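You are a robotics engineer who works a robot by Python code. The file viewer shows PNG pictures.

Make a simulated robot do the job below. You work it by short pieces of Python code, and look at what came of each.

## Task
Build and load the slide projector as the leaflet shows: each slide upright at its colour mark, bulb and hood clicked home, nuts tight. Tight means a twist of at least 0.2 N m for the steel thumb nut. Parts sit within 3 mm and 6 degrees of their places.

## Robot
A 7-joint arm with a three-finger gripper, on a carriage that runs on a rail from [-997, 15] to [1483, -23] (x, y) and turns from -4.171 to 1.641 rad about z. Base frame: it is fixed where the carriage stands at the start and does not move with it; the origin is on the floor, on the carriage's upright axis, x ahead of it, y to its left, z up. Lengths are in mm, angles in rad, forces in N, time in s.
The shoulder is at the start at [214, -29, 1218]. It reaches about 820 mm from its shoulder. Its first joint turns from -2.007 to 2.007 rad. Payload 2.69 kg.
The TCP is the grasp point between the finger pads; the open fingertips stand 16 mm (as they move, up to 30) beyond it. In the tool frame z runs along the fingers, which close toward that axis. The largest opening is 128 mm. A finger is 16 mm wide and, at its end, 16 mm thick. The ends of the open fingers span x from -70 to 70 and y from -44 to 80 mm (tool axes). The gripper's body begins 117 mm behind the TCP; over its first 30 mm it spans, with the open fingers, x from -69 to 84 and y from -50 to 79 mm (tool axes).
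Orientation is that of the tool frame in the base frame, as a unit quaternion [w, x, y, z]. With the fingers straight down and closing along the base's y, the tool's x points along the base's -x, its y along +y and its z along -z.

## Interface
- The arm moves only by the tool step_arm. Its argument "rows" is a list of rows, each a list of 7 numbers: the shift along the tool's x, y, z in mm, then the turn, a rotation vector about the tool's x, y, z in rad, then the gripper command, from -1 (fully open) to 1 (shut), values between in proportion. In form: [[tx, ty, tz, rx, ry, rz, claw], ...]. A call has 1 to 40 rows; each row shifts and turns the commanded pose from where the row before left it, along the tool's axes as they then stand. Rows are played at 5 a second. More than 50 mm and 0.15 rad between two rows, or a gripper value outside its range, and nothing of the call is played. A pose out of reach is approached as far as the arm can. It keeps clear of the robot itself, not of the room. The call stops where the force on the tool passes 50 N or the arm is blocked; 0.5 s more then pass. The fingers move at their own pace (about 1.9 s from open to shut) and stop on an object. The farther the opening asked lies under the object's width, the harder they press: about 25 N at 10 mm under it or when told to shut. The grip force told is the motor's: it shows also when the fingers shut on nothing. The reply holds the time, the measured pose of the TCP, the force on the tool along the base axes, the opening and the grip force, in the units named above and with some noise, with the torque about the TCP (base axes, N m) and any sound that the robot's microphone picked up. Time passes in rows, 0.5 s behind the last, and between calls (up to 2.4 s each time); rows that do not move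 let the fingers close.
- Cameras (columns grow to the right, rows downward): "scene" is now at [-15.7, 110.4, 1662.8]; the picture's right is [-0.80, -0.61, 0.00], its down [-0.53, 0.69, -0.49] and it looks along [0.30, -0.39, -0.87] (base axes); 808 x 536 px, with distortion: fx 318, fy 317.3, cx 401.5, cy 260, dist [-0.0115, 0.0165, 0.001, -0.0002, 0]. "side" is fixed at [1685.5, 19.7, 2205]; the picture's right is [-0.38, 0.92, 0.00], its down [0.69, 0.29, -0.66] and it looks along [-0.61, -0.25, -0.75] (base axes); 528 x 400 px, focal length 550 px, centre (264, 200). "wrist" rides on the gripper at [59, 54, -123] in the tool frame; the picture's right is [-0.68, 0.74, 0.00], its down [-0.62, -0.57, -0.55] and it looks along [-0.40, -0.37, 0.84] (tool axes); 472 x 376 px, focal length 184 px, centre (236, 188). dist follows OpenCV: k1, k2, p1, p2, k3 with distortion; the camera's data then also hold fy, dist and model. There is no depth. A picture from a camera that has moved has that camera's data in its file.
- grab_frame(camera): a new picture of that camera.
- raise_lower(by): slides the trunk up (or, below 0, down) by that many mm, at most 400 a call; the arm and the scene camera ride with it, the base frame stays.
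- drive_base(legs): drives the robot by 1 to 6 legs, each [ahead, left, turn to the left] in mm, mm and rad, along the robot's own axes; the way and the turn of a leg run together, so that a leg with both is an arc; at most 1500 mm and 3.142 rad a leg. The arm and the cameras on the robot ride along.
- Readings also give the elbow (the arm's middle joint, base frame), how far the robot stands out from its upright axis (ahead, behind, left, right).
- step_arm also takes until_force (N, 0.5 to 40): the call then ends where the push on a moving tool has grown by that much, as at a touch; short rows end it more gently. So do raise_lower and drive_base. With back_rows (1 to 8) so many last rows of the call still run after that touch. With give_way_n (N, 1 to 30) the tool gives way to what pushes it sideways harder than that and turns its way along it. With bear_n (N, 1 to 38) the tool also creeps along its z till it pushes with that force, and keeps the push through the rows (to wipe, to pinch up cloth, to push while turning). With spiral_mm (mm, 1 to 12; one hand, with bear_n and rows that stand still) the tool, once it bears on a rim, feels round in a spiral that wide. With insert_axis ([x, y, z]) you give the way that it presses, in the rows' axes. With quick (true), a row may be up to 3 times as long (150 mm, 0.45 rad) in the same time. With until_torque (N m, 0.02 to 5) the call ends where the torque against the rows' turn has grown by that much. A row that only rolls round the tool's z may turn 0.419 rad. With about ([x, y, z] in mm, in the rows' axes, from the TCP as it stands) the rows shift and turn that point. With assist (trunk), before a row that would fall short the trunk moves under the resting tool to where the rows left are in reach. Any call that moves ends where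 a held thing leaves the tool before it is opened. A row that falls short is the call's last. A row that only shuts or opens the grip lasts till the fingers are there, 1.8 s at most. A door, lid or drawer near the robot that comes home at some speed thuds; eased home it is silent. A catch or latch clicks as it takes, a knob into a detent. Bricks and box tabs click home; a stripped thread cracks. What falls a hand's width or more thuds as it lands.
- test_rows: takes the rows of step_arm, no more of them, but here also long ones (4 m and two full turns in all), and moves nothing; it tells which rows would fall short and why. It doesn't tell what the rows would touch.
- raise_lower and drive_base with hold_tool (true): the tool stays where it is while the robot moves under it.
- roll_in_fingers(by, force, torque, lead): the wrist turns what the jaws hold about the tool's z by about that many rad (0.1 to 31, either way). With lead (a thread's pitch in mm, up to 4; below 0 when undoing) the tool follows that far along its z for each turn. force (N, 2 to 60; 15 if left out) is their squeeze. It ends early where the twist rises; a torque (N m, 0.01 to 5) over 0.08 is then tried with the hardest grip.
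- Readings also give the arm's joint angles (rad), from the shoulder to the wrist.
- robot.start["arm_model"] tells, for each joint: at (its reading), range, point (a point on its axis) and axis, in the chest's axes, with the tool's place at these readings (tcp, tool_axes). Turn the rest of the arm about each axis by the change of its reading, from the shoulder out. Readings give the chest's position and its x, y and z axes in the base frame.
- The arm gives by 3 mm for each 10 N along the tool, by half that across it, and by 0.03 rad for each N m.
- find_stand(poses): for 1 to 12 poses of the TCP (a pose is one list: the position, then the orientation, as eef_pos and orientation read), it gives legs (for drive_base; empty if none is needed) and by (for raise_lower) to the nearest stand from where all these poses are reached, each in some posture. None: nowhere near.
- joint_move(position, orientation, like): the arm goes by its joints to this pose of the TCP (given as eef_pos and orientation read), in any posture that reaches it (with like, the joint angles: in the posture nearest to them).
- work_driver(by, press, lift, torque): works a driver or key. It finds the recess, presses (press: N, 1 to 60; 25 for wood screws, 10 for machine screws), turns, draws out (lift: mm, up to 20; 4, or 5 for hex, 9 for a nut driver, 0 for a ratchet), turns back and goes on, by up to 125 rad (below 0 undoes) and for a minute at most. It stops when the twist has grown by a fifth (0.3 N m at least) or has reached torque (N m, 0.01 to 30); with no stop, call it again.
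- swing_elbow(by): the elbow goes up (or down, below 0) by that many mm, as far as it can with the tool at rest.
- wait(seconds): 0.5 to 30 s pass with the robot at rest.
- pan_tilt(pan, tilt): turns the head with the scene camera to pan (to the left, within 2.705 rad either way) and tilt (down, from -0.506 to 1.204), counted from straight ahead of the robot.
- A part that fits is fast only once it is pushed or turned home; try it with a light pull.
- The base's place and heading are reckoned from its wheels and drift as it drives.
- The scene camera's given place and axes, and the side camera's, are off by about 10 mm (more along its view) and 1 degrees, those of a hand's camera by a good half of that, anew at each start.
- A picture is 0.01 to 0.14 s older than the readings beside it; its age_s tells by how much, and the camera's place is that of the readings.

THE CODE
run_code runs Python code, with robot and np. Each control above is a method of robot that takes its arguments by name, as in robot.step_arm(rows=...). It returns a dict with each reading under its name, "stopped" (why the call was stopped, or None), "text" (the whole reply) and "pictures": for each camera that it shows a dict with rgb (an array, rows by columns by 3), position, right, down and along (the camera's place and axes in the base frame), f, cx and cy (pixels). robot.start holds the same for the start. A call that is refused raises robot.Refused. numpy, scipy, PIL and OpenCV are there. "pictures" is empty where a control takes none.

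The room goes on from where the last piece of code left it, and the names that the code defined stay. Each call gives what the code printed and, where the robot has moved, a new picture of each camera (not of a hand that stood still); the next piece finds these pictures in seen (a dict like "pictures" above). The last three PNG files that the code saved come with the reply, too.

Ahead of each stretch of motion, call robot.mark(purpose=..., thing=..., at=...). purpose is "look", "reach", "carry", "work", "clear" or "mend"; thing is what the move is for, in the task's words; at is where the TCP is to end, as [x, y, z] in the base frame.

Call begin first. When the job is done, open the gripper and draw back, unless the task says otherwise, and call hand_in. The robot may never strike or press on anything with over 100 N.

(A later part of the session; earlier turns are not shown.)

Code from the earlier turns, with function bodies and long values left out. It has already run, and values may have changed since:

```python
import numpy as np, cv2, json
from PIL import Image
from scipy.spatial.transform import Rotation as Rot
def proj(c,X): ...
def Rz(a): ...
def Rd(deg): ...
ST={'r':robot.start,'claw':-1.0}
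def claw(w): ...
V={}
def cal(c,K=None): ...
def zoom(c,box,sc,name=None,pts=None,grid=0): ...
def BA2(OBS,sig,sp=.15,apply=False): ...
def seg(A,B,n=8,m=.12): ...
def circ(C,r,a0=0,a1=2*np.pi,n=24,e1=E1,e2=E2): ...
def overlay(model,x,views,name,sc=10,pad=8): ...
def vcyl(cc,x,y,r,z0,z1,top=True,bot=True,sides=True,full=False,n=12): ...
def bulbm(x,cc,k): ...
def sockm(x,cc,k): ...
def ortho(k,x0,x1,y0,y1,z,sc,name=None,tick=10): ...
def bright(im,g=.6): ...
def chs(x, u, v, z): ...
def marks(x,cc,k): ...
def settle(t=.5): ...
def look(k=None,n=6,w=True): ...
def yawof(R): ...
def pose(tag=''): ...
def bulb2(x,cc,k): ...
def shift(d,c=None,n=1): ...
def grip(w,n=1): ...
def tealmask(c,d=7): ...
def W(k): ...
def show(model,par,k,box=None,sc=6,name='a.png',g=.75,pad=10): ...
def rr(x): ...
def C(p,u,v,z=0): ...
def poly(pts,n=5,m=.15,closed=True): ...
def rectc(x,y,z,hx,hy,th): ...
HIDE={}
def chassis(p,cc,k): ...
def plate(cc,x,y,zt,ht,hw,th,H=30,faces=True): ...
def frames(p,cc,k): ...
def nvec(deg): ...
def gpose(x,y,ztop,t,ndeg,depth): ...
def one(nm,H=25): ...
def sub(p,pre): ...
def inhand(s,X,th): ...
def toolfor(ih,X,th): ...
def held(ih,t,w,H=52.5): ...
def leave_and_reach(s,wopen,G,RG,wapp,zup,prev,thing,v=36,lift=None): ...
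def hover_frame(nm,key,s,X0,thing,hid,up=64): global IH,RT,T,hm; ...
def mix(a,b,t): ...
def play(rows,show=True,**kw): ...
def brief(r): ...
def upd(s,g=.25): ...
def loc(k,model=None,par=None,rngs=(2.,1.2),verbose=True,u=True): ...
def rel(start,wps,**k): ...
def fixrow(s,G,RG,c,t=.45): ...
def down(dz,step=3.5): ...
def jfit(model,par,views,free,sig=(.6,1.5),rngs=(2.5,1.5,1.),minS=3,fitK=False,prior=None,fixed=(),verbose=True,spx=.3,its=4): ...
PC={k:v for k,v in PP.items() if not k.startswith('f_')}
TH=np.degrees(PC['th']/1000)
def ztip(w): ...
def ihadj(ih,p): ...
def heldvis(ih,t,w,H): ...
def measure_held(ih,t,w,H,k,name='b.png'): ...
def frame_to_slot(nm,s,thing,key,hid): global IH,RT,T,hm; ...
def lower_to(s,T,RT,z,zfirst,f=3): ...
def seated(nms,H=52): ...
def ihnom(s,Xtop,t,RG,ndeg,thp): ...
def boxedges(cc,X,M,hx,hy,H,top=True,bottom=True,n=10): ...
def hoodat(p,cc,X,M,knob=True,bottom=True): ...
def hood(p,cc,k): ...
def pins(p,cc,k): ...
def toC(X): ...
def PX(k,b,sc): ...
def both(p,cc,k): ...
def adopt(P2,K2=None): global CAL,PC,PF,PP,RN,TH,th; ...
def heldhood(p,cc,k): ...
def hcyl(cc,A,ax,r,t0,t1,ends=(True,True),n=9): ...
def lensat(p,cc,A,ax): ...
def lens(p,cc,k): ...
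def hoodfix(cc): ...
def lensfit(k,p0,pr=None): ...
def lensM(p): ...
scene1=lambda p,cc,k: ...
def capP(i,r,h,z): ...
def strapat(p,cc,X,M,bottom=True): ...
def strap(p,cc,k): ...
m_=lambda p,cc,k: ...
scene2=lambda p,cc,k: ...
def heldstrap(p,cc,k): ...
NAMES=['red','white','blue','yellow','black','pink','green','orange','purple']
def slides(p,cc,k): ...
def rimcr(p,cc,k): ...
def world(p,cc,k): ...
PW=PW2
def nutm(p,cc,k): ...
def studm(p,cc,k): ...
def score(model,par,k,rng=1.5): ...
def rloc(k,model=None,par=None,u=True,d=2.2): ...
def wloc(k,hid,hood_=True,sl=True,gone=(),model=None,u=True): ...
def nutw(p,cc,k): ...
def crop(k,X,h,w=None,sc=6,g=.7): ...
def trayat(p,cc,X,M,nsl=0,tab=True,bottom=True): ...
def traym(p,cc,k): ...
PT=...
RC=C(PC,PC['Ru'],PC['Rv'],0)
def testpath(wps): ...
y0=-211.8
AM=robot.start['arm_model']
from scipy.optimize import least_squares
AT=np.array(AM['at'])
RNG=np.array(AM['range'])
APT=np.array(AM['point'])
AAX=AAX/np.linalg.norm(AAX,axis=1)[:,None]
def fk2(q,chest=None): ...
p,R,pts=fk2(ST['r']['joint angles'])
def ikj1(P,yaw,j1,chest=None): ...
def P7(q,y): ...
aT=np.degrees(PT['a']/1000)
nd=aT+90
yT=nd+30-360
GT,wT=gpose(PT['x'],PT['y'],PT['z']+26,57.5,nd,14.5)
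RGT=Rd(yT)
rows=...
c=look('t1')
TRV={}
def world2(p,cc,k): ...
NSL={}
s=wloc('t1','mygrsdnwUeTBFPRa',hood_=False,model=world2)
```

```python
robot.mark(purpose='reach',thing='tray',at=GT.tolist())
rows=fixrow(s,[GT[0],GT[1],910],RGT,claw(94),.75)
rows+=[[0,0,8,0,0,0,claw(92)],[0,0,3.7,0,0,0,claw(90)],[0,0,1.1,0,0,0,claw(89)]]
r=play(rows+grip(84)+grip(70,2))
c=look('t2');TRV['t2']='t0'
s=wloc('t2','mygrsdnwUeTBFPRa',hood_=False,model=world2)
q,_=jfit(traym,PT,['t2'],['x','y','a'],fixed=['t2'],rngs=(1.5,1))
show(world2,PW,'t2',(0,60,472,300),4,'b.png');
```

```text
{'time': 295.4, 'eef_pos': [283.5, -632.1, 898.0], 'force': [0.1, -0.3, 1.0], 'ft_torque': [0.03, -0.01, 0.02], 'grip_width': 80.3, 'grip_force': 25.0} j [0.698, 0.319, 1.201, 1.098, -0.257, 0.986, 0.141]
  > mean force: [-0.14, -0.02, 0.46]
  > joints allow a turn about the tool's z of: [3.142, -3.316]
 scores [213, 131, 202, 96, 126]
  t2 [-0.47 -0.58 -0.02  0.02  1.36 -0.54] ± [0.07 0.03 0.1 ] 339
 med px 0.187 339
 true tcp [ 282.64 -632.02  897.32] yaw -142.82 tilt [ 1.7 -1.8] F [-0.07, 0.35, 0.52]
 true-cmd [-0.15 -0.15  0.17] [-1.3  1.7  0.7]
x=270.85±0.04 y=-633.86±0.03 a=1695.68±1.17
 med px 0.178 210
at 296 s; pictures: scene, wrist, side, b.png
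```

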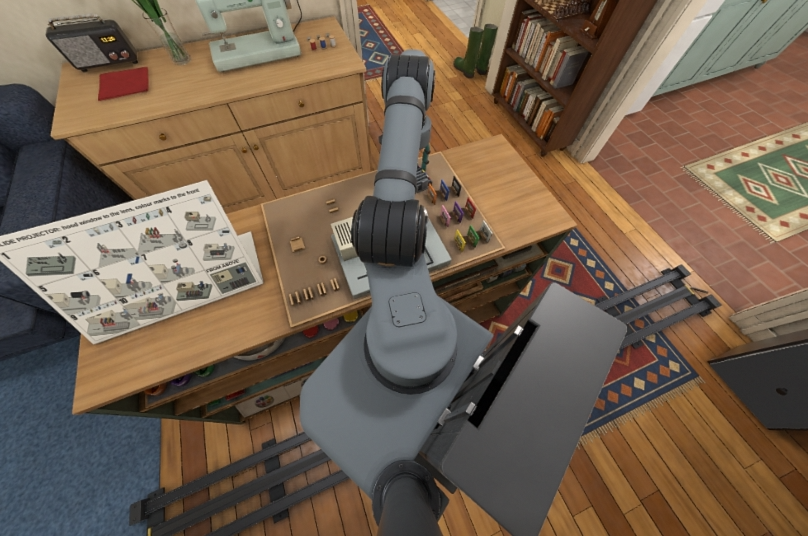

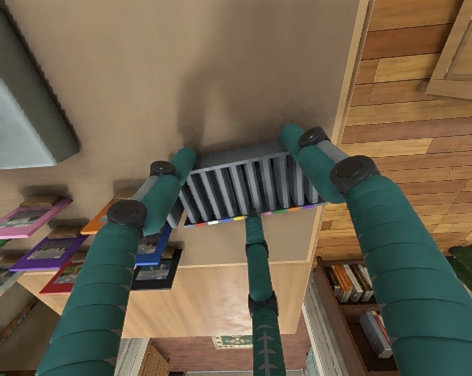

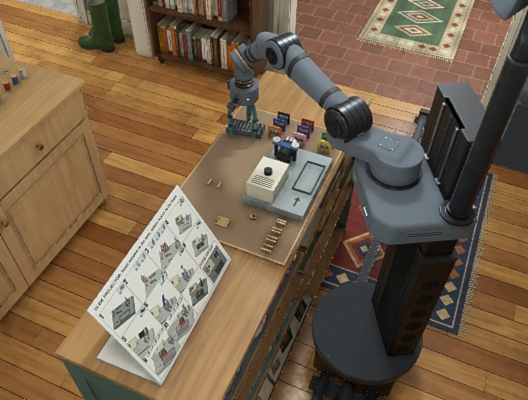

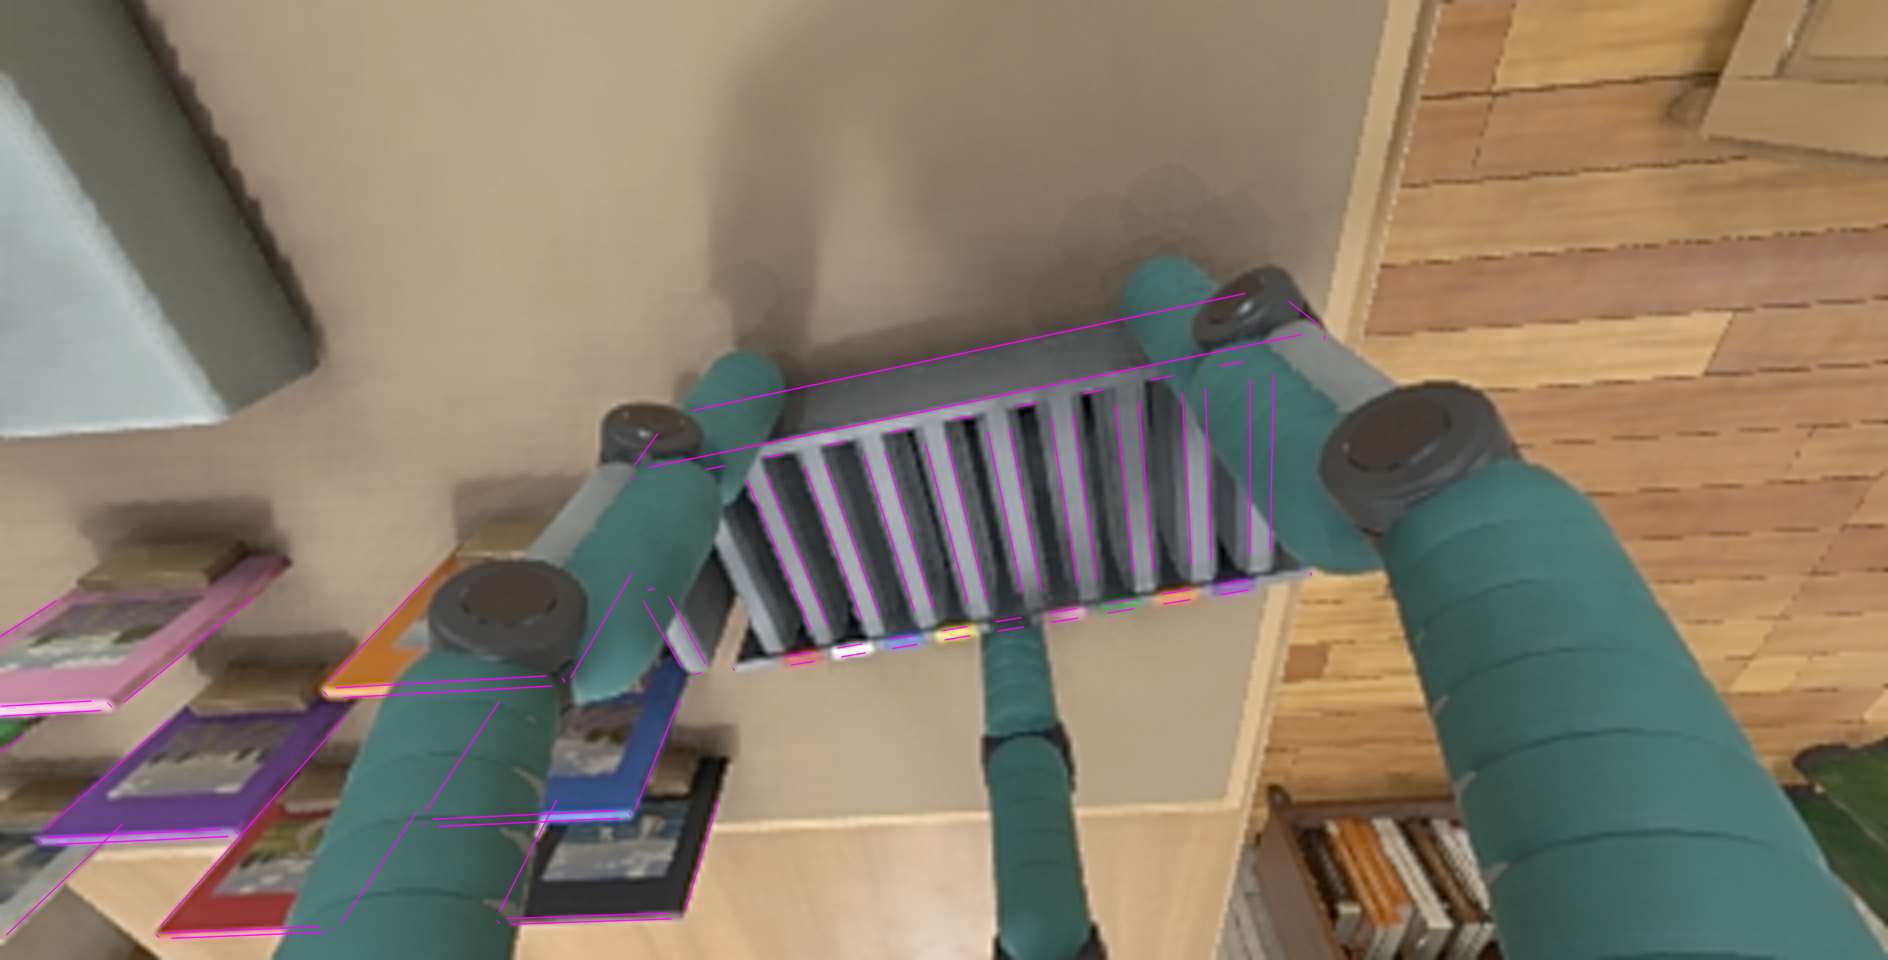

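```python
X0=np.array([PT['x'],PT['y'],PT['z']]);M0=Rz(PT['a']/1000)
IHT=(s[1].T@(X0-s[0]),s[1].T@M0)
def tool4(IH,X,M): R=M@IH[1].T;return X-R@IH[0],R
TT,RT=tool4(IHT,RC,Rz(PC['th']/1000));print(TT,yawof(RT))
robot.mark(purpose='carry',thing='tray',at=TT.tolist())
rows=rel(s,[([GT[0],GT[1]-2,980],RGT,None),([322,-562,1022],Rd(yT-24),None),([TT[0],TT[1],1022],Rd(yawof(RT)+6),None),([TT[0],TT[1],975],RT,None),([TT[0],TT[1],TT[2]+17],RT,None)],v=30,w=.12,blend=25)
print(len(rows),robot.test_rows(rows=rows)['text'][:200])
r=play(rows)
c=look('t3');zoom(c,(0,0,472,376),3,'a.png')
```

```text
[ 437.5  -341.    927.31] 119.07524341881566
22 every row is in reach
{'time': 300.8, 'eef_pos': [437.7, -341.6, 944.9], 'force': [-0.3, 0.2, -1.5], 'ft_torque': [-0.02, 0.02, -0.01], 'grip_width': 80.3, 'grip_force': 24.6} j [-0.091, 1.517, 0.545, 2.447, -0.037, 0.171, 1.662]
  > joints allow a turn about the tool's z of: [3.316, -5.061]
at 301 s; pictures: scene, wrist, side, a.png
```

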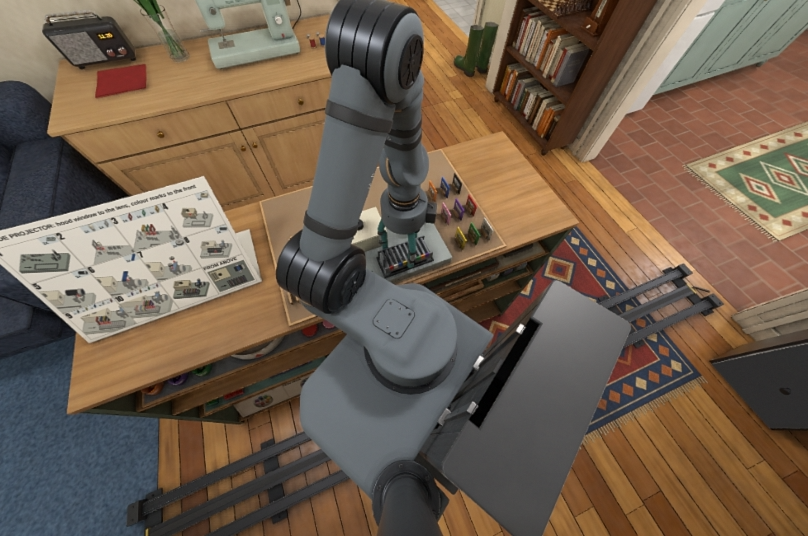

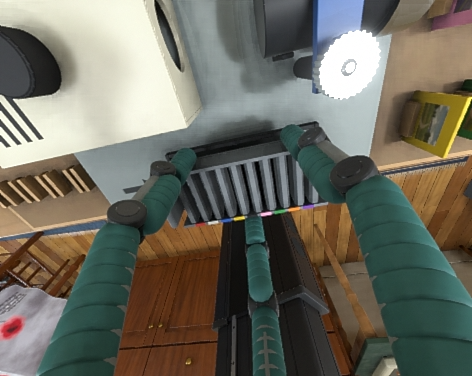

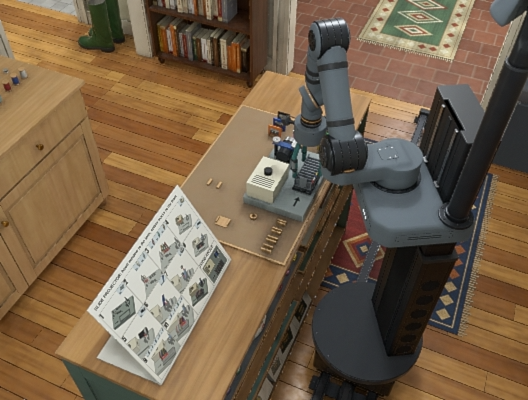

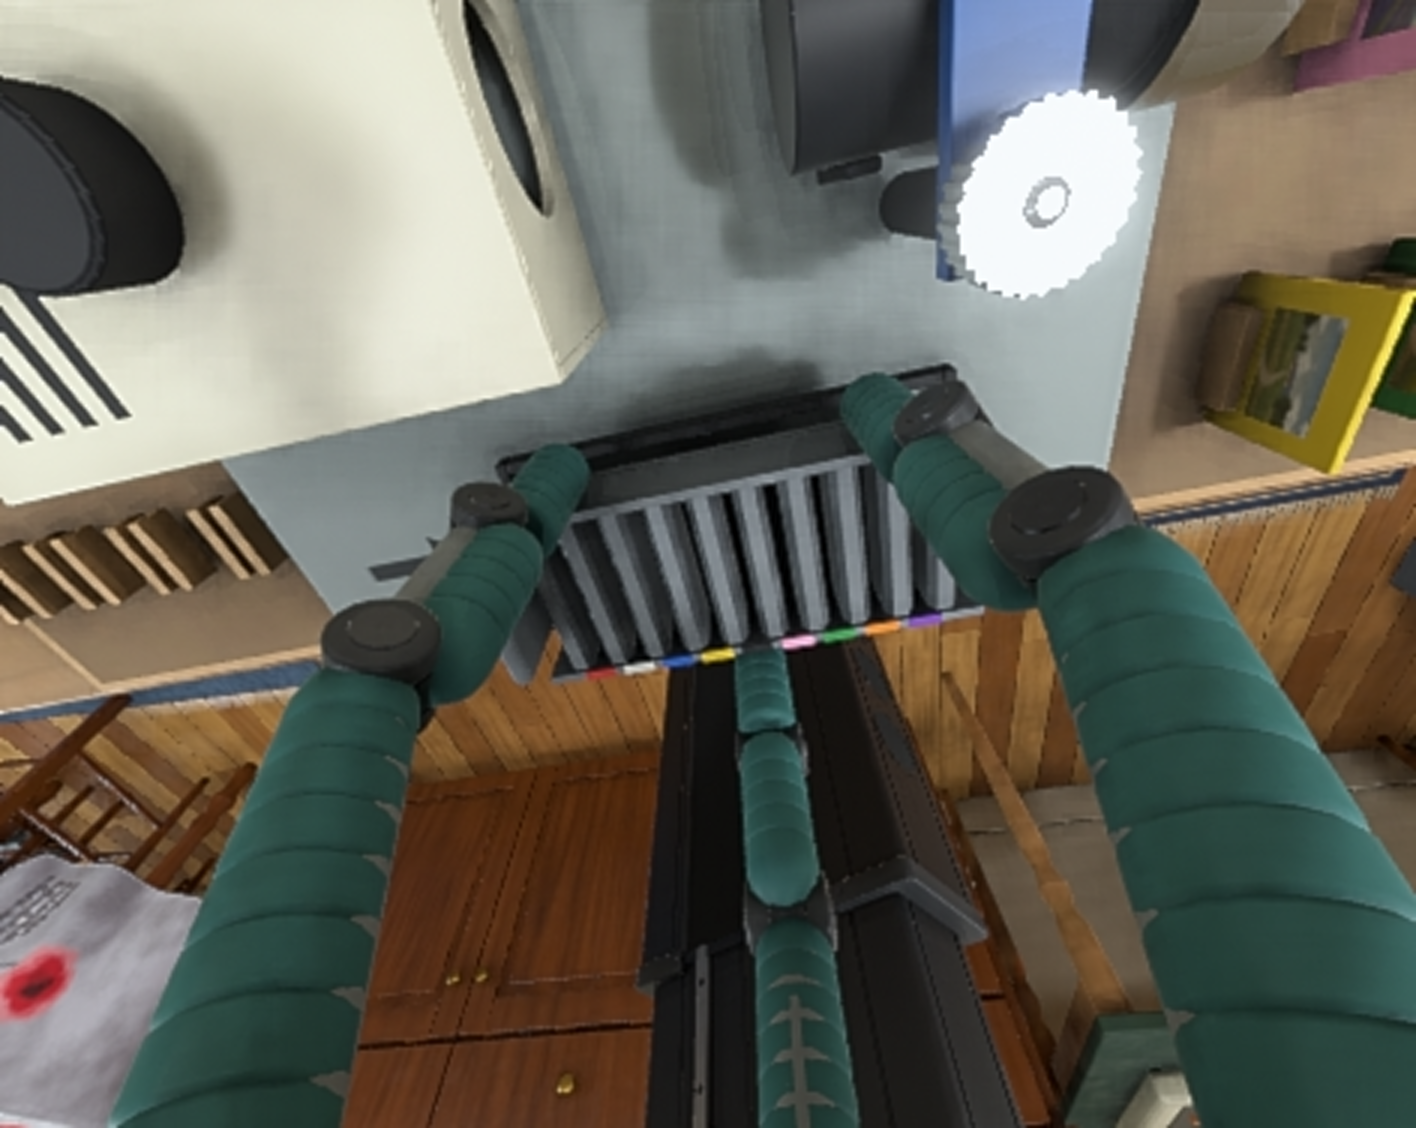

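```python
def nuts2(p,cc,k):
    out=[]
    for sg in(1,-1):
        X=C(p,p['Pu'],p['Pv']+sg*p['Pb']);out.append(circ([X[0],X[1],p['Nz']],p['Nr'],n=20))
    return out
PW.update(Nz=960.5,Nr=12.95,eR=-241.)
def rimback(p,cc,k):
    v=p['Rv']-p['Rb']-p['Rw'];a=p['Ra']+p['Rw'];l=Rz(-p['th']/1000)@(cc['position']-C(p,0,0))
    out=[seg(C(p,p['Ru']-a,v,0),C(p,p['Ru']+a,v,0),30,.02)]
    for sg in(1,-1):
        u=p['Ru']+sg*a;z=0 if (l[0]-u)*sg>0 else p['Rh'];out.append(seg(C(p,u,v+1,z),C(p,u,v+8,z),4,0))
    return out
def endedge(p,cc,k): return [seg(C(p,p['eR'],-50),C(p,p['eR'],145),24,.02),seg(C(p,p['eL'],50),C(p,p['eL'],145),12,.02)]
def world3(p,cc,k):
    out=world2(p,cc,k)+nuts2(p,cc,k)+endedge(p,cc,k)
    if k in RBV: out+=rimback(p,cc,k)
    return out
RBV={'t3'}
HIDE['k4']='mygrsdnwUeTBFP';
q,_=jfit(world3,PW,['k4','k2','k3','n6'],['Nz','Nr','eR'],fixed=['k4','k2','k3','n6'],rngs=(3,2,1.2));PW.update({n_:q[n_] for n_ in ('Nz','Nr','eR')})
s=wloc('t3','mygrsdnwUeTBR',model=world3)
def heldtray(p,cc,k):
    X=cc['tp']+cc['tR']@(IHT[0]+[p['x'],p['y'],p['z']]);M=cc['tR']@Rot.from_rotvec(np.array([p['rx'],p['ry'],p['rz']])/1000).as_matrix()@IHT[1]
    return trayat(PT,cc,X,M)
z6=dict(x=0,y=0,z=0,rx=0,ry=0,rz=0)
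q2,_=jfit(heldtray,z6,['t2'],list(z6),fixed=['t2'],rngs=(1.5,1),prior=dict(z=(0,.5),rx=(0,5),ry=(0,5)))
q3,_=jfit(heldtray,z6,['t3'],list(z6),fixed=['t3'],rngs=(1.5,1),prior=dict(z=(0,.5),rx=(0,5),ry=(0,5)))
show(lambda p,cc,k:world3(PW,cc,k)+heldtray(q3,cc,k),PW,'t3',(0,0,472,260),4,'b.png');
```

```text
Nz=960.62±0.15 Nr=12.88±0.04 eR=-239.22±0.05
 med px 0.149 1720
 scores [104, 59, 74, 43, 77]
  t3 [-0.86 -0.33 -0.14 -0.81 -0.21  0.56] ± [0.04 0.03 0.05] 155
 med px 0.158 155
 true tcp [ 437.26 -340.88  944.39] yaw 119.37 tilt [-2.1 -1.2] F [0.21, -0.09, -0.58]
 true-cmd [-0.24  0.12  0.08] [0.2 0.1 5.2]
x=-0.02±0.09 y=0.00±0.08 z=-0.06±0.11 rx=-0.29±2.21 ry=-2.35±2.12 rz=-0.74±1.52
 med px 0.172 207
x=0.13±0.08 y=0.15±0.07 z=-0.18±0.11 rx=-1.91±2.18 ry=-0.09±2.11 rz=-0.66±1.50
 med px 0.151 197
at 301 s; pictures: b.png
```

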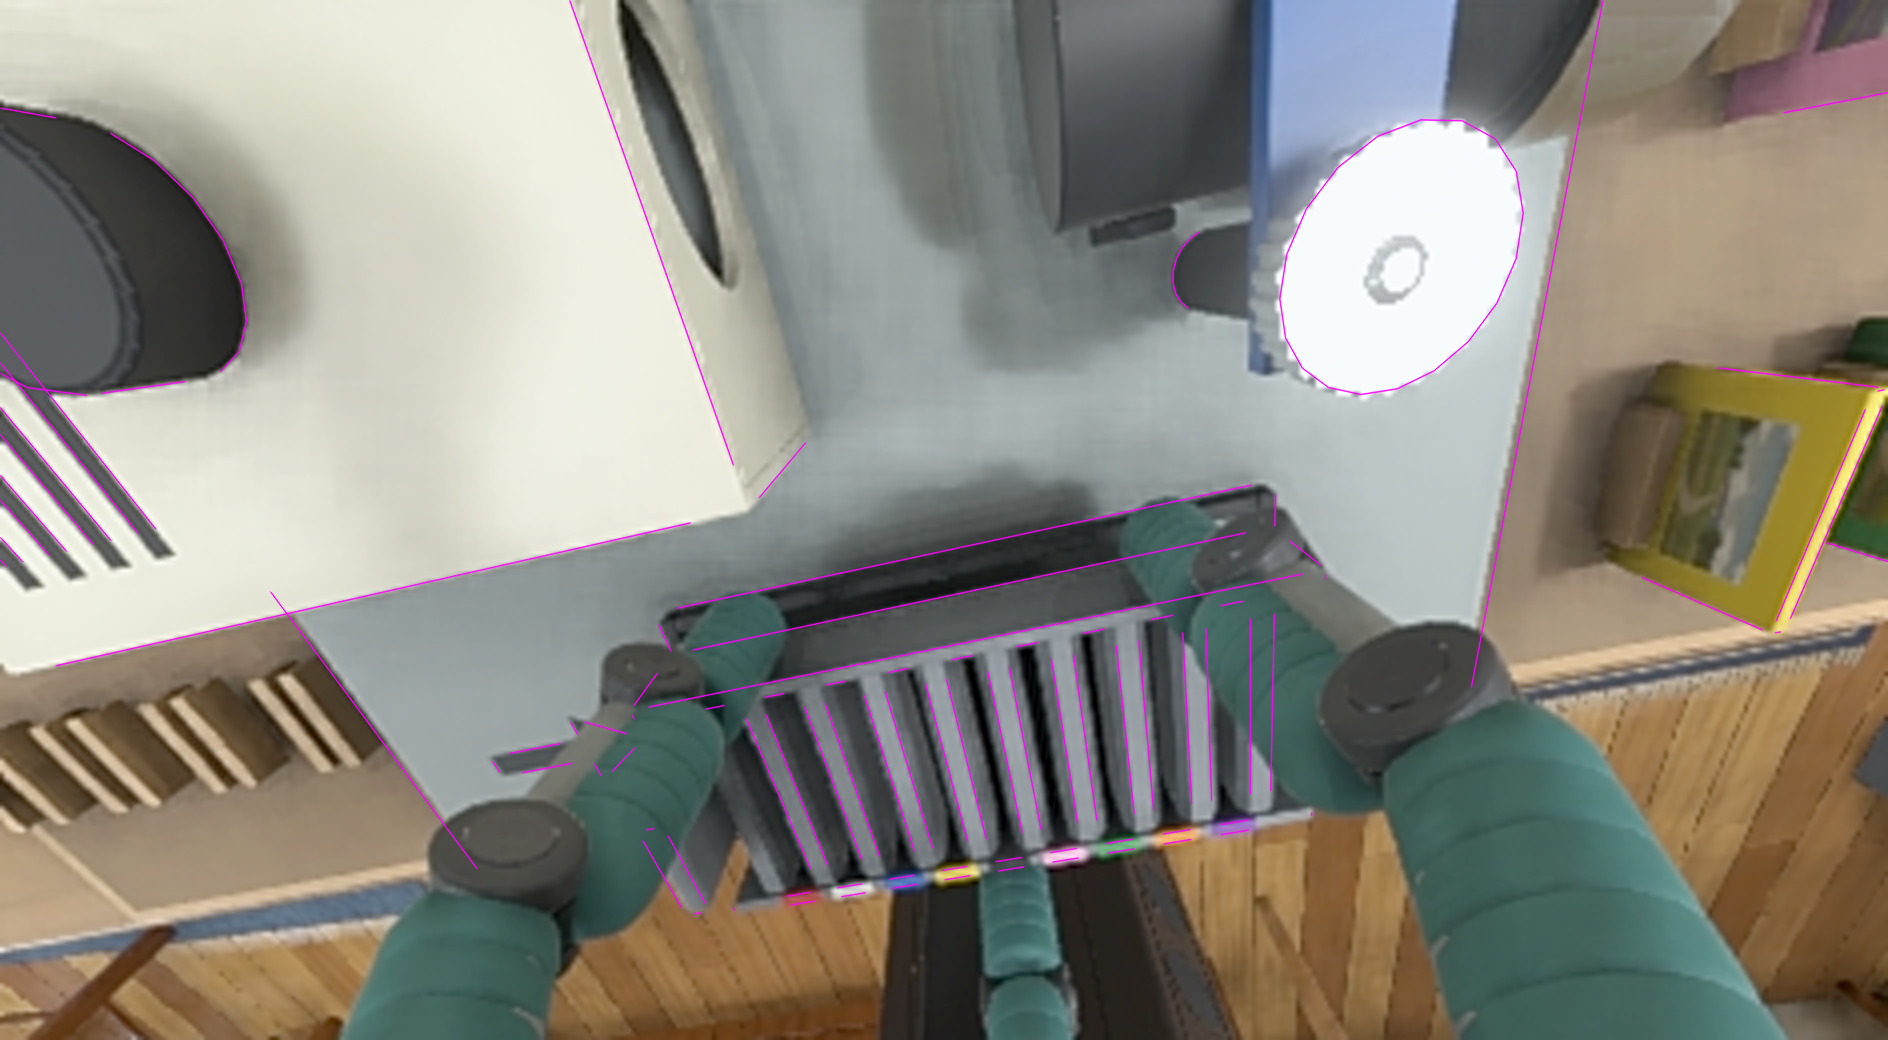

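```python
robot.mark(purpose='carry',thing='tray',at=TT.tolist())
rows=fixrow(s,[TT[0],TT[1],940],RT,ST['claw'],.8)
r=play(rows+down(9,3)+down(6,1.5),until_force=3)
c=look('t4');RBV.add('t4')
s=wloc('t4','mygrsdnwUeTBR',model=world3)
q3,_=jfit(heldtray,z6,['t4'],list(z6),fixed=['t4'],rngs=(1.5,1),prior=dict(z=(0,.5),rx=(0,5),ry=(0,5)))
Xn=s[0]+s[1]@(IHT[0]+[q3['x'],q3['y'],q3['z']]);Mn=s[1]@IHT[1];print(Xn,Xn-RC,np.arctan2(Mn[1,0],Mn[0,0])*1000,Mn[:2,2]*1000)
show(lambda p,cc,k:world3(PW,cc,k)+heldtray(q3,cc,k),PW,'t4',(100,80,380,260),6,'b.png');
```

```text
{'time': 302.7, 'eef_pos': [437.9, -341.6, 935.2], 'force': [-0.4, 0.6, -0.5], 'ft_torque': [0.04, 0.05, 0.0], 'grip_width': 80.3, 'grip_force': 24.9} j [-0.108, 1.534, 0.55, 2.433, -0.045, 0.182, 1.674]
  > joints allow a turn about the tool's z of: [1.571, -4.887]
  > stopped in row 5: the force on the tool changed by as much as was asked; the commanded pose now lies on the row's line, as far along as the tool got
 scores [78, 52, 42, 81, 29]
  t4 [ 0.23  1.01 -0.71 -0.49  0.27 -0.94] ± [0.04 0.03 0.05] 136
 med px 0.185 136
 true tcp [ 436.66 -341.24  934.88] yaw 118.89 tilt [-2.  -1.5] F [-0.52, -0.09, -0.23]
x=0.06±0.09 y=0.18±0.07 z=-0.14±0.11 rx=-7.56±2.07 ry=-1.69±2.08 rz=-0.55±1.42
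 med px 0.143 200
[ 436.41 -329.45  896.55] [-0.93 -0.38  7.7 ] -19.804743053505586 [0.01 0.03]
at 303 s; pictures: scene, wrist, side, b.png
```

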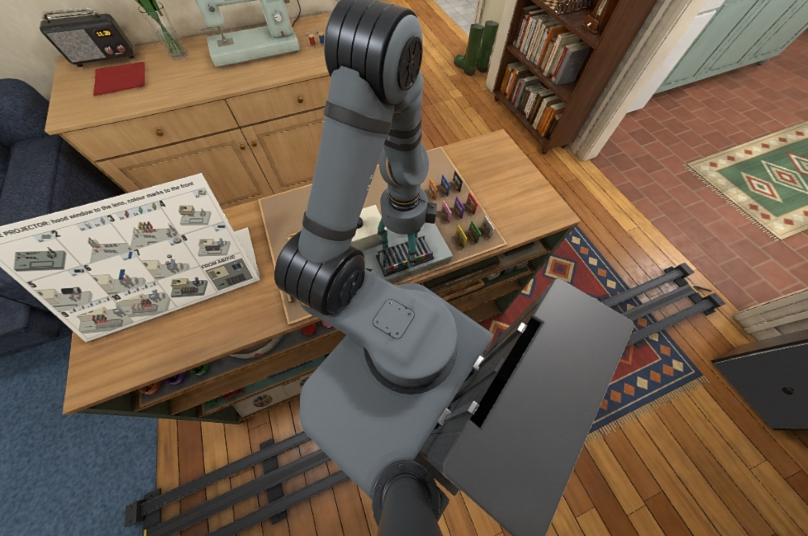

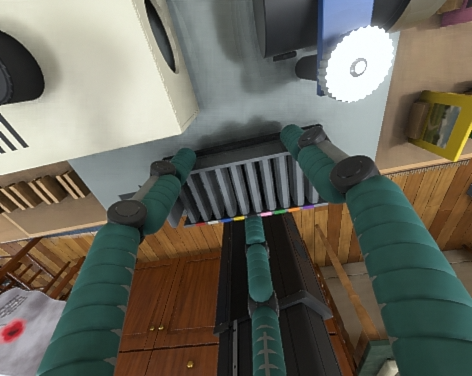

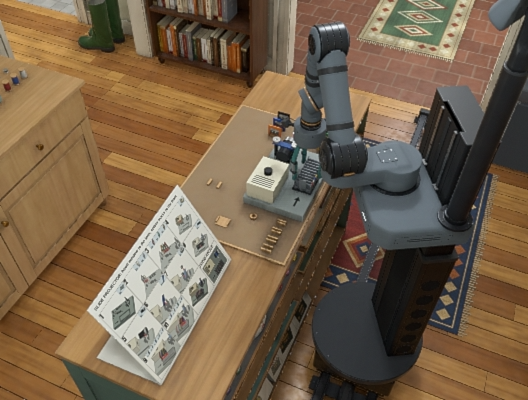

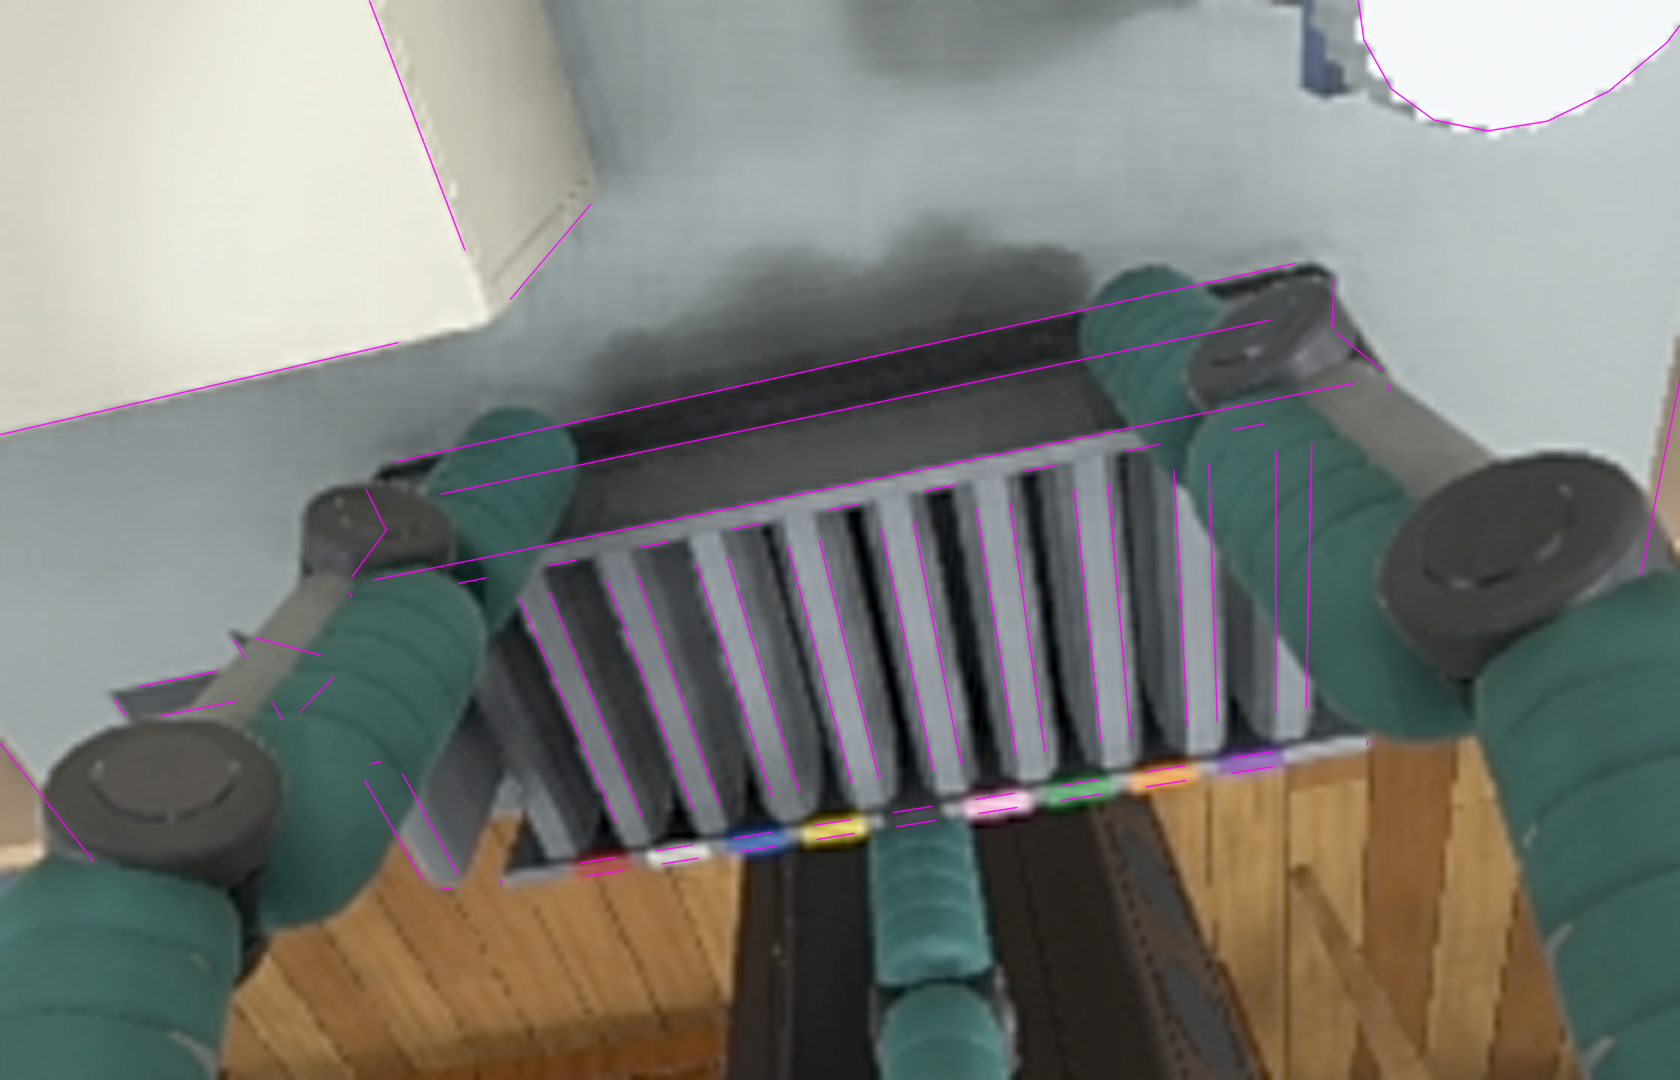

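```python
robot.mark(purpose='carry',thing='tray',at=TT.tolist())
rows=fixrow(s,[TT[0]+.05,TT[1]+.1,935.4],RT,ST['claw'],1.)
r=play(rows+down(2.4,1.2)+down(7.5,1.5),until_force=3)
c=look('t5');RBV.add('t5')
s=wloc('t5','mygrsdnwUeTBR',model=world3)
q3,_=jfit(heldtray,z6,['t5'],list(z6),fixed=['t5'],rngs=(1.5,1),prior=dict(z=(0,.5),rx=(0,5),ry=(0,5)))
Xn=s[0]+s[1]@(IHT[0]+[q3['x'],q3['y'],q3['z']]);Mn=s[1]@IHT[1];print(Xn,Xn-RC,np.arctan2(Mn[1,0],Mn[0,0])*1000,Mn[:2,2]*1000)
show(lambda p,cc,k:world3(PW,cc,k)+heldtray(q3,cc,k),PW,'t5',(100,80,380,260),6,'b.png');
```

```text
{'time': 305.4, 'eef_pos': [438.4, -341.5, 927.5], 'force': [-1.2, 0.1, -0.5], 'ft_torque': [0.0, 0.03, -0.02], 'grip_width': 80.3, 'grip_force': 24.7} j [-0.117, 1.541, 0.578, 2.433, -0.03, 0.15, 1.676]
  > joints allow a turn about the tool's z of: [1.571, -5.061]
  > stopped in row 8: the force on the tool changed by as much as was asked; the commanded pose now lies on the row's line, as far along as the tool got
 scores [65, 44, 38, 58, 19]
  t5 [-0.19  0.9   0.26 -0.66 -0.01  1.4 ] ± [0.04 0.03 0.05] 116
 med px 0.191 116
 true tcp [ 438.26 -340.86  928.22] yaw 119.02 tilt [-4.9 -2.6] F [-1.85, -0.71, -0.97]
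x=0.01±0.10 y=0.11±0.08 z=-0.13±0.11 rx=-5.06±2.13 ry=-2.49±2.23 rz=-0.38±1.46
 med px 0.151 196
[ 437.9  -329.04  889.88] [0.56 0.02 1.03] -17.497509606443373 [2.91 1.15]
at 306 s; pictures: scene, wrist, side, b.png
```

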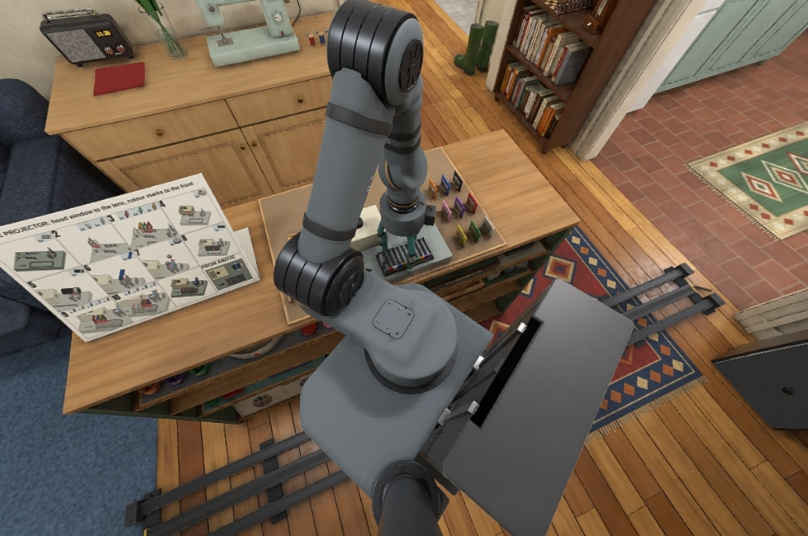

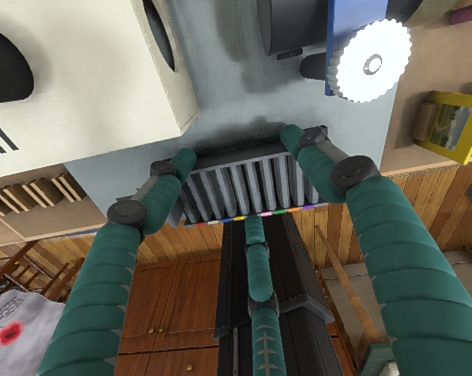

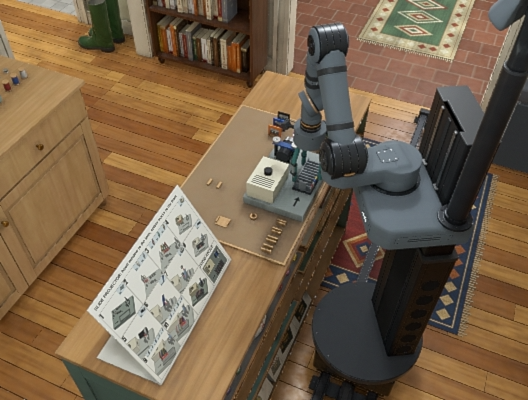

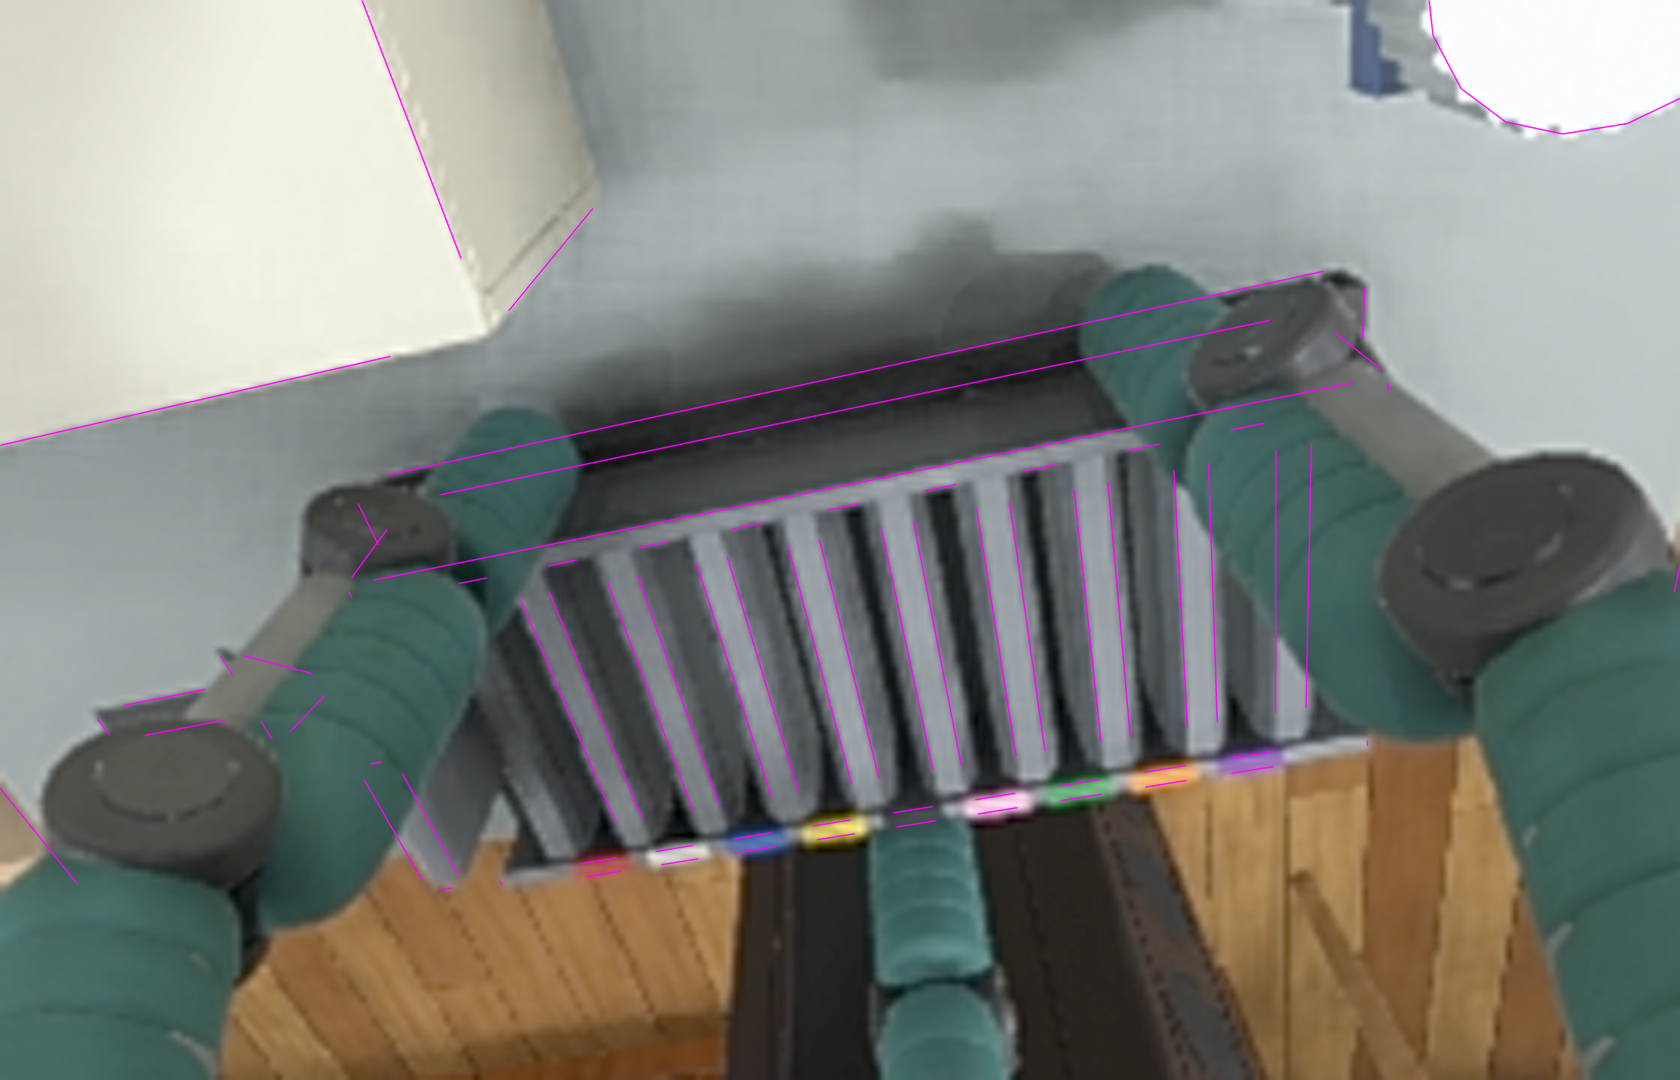

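```python
print(NAMES)
VS=['k2','k3','k4','n6','n5','t1','t2','t3','n2','n3','n4','s5','l6']
fr=[f's_{a}{nm}' for nm in NAMES for a in 'xy']+['s_sz']
q,_=jfit(world,PW,VS,fr,fixed=VS,rngs=(2,1.2,1));
for n_ in fr: PW[n_]=q[n_]
def face(k,nm,sc=4):
    cc=cal(W(k));X=np.array([PW['s_x'+nm],PW['s_y'+nm],PW['s_sz']]);M=Rz(PC['th']/1000);sg=np.sign((cc['position']-X)@M[:,0])
    g=np.linspace(-28,28,56*sc);h=np.linspace(3,-53,56*sc);B,Hh=np.meshgrid(g*sg,h)
    P_=X+M[:,0]*1.5*sg+B.reshape(-1,1)*M[:,1]+Hh.reshape(-1,1)*np.array([0,0,1.]);uv=proj(cc,P_).astype(np.float32).reshape(56*sc,56*sc,2)
    return bright(cv2.remap(V[k]['rgb'],uv[...,0],uv[...,1],cv2.INTER_CUBIC),.7)
ORDER=['red','white','blue','yellow','black','pink','green','orange','purple']
Image.fromarray(np.vstack([np.hstack([face(k,nm,3) for nm in ORDER]) for k in ['k3','k4','n6','t1','t2','t3','k1']])).save('a.png')
```

```text
['red', 'white', 'blue', 'yellow', 'black', 'pink', 'green', 'orange', 'purple']
s_xred=174.19±0.04 s_yred=-427.08±0.04 s_xwhite=175.91±0.11 s_ywhite=-332.03±0.14 s_xblue=215.61±0.03 s_yblue=-522.81±0.05 s_xyellow=261.79±0.03 s_yyellow=-333.66±0.04 s_xblack=172.64±0.04 s_yblack=-522.19±0.05 s_xpink=260.24±0.02 s_ypink=-428.38±0.04 s_xgreen=218.93±0.09 s_ygreen=-332.79±0.05 s_xorange=258.67±0.02 s_yorange=-523.58±0.03 s_xpurple=217.15±0.03 s_ypurple=-427.78±0.04 s_sz=908.48±0.03
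 med px 0.162 3779
at 306 s; pictures: a.png
```

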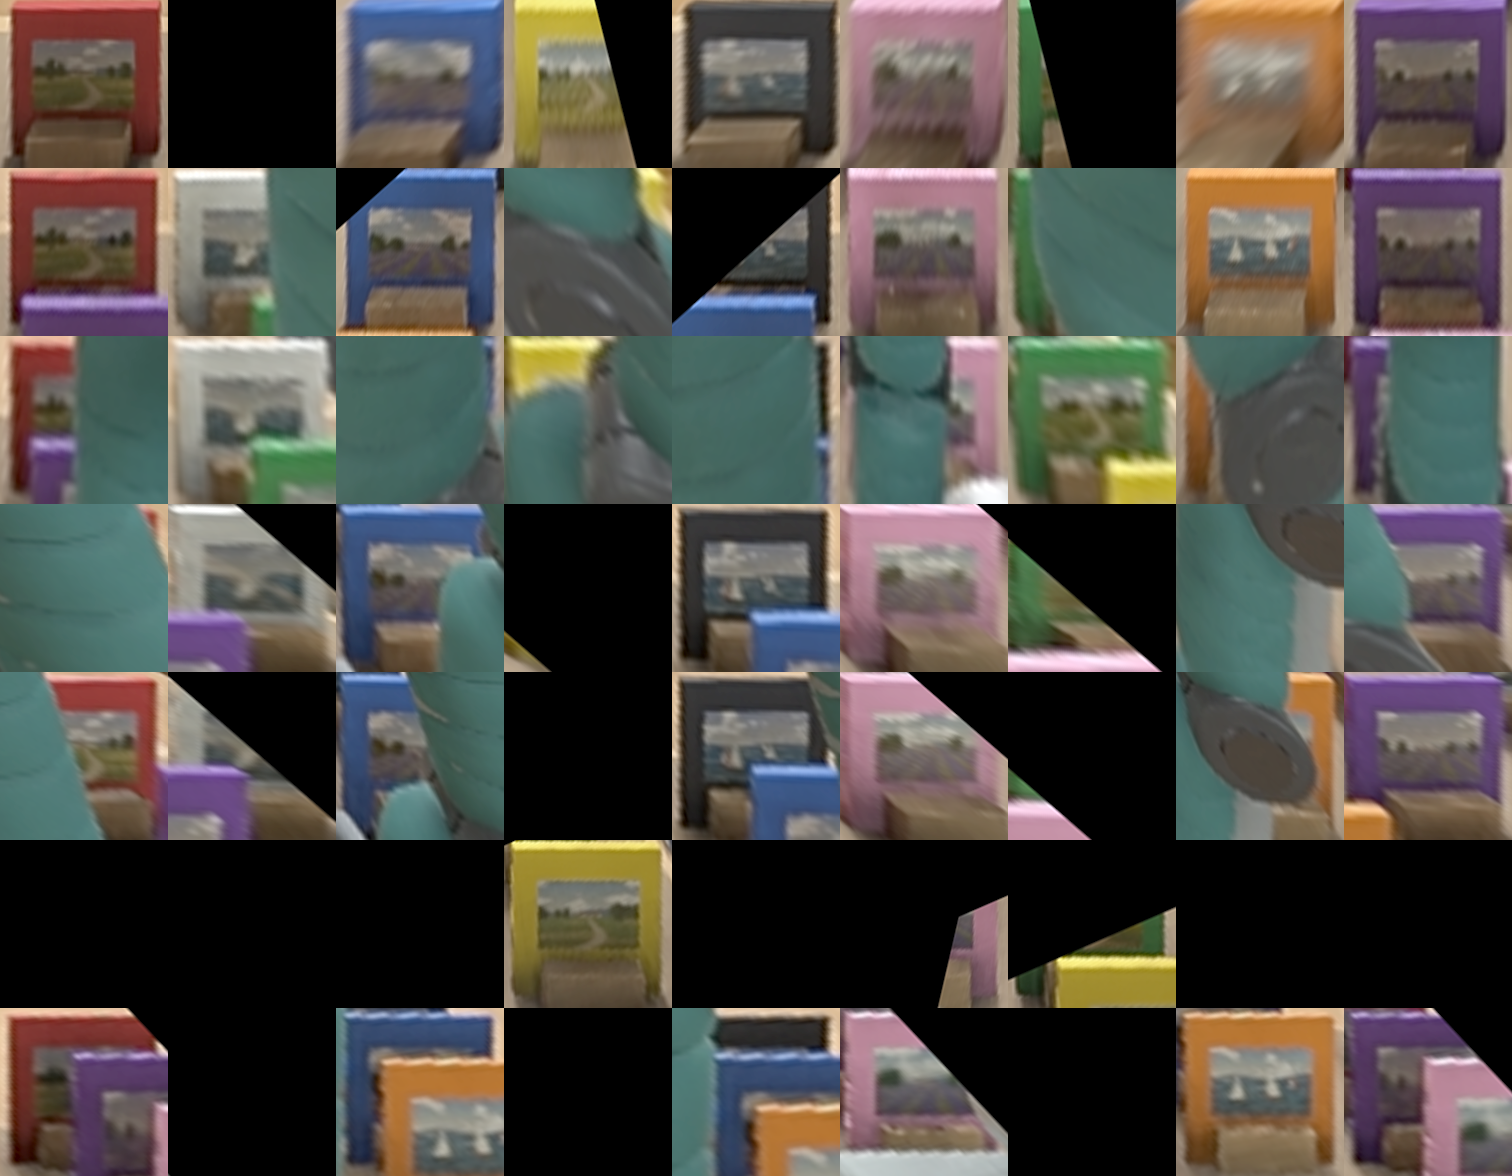

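```python
YS=-210+TH;RS=Rd(YS);DEP=9.
def sgrasp(nm): return gpose(PW['s_x'+nm],PW['s_y'+nm],PW['s_sz'],3.,TH,DEP)[0]
G=sgrasp('red');print(G)
robot.mark(purpose='clear',thing='tray',at=[TT[0],TT[1],995])
r=play(grip(93),show=False)
robot.mark(purpose='reach',thing='red slide',at=G.tolist())
rows=rel(s,[([s[0][0],s[0][1],962],None,claw(93)),([s[0][0]-8,s[0][1],1002],None,claw(80)),([290,-385,1002],Rd(-224),claw(40)),([G[0],G[1],978],RS,claw(22)),([G[0],G[1],G[2]+14],RS,claw(22))],v=34,blend=22)
print(len(rows),robot.test_rows(rows=rows)['text'][:200])
r=play(rows)
c=look('u1');zoom(c,(0,0,472,376),3,'a.png')
s=wloc('u1','mygrsdnwUeTBRPa',hood_=False,model=world3)
show(world3,PW,'u1',(0,0,472,376),4,'b.png');
```

```text
[ 171.02 -427.03  927.29]
14 every row is in reach
{'time': 309.9, 'eef_pos': [171.8, -428.7, 939.7], 'force': [-0.4, 0.0, -0.3], 'ft_torque': [-0.03, 0.04, 0.04], 'grip_width': 22.0, 'grip_force': 0.0} j [0.515, 1.051, 0.911, 1.497, -0.225, 0.86, 0.826]
  > joints allow a turn about the tool's z of: [2.269, -4.014]
 scores [137, 86, 74, 124, 105]
  u1 [-0.95 -0.32  0.28  0.3  -3.65  0.29] ± [0.05 0.06 0.12] 248
 med px 0.239 248
 true tcp [ 171.02 -427.49  939.02] yaw 149.09 tilt [8.4 4.8] F [0.17, 0.19, -0.39]
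 true-cmd [-0.01 -0.47 -2.27] [ 4.8 -8.4  0.7]
at 310 s; pictures: scene, wrist, side, a.png, b.png
```

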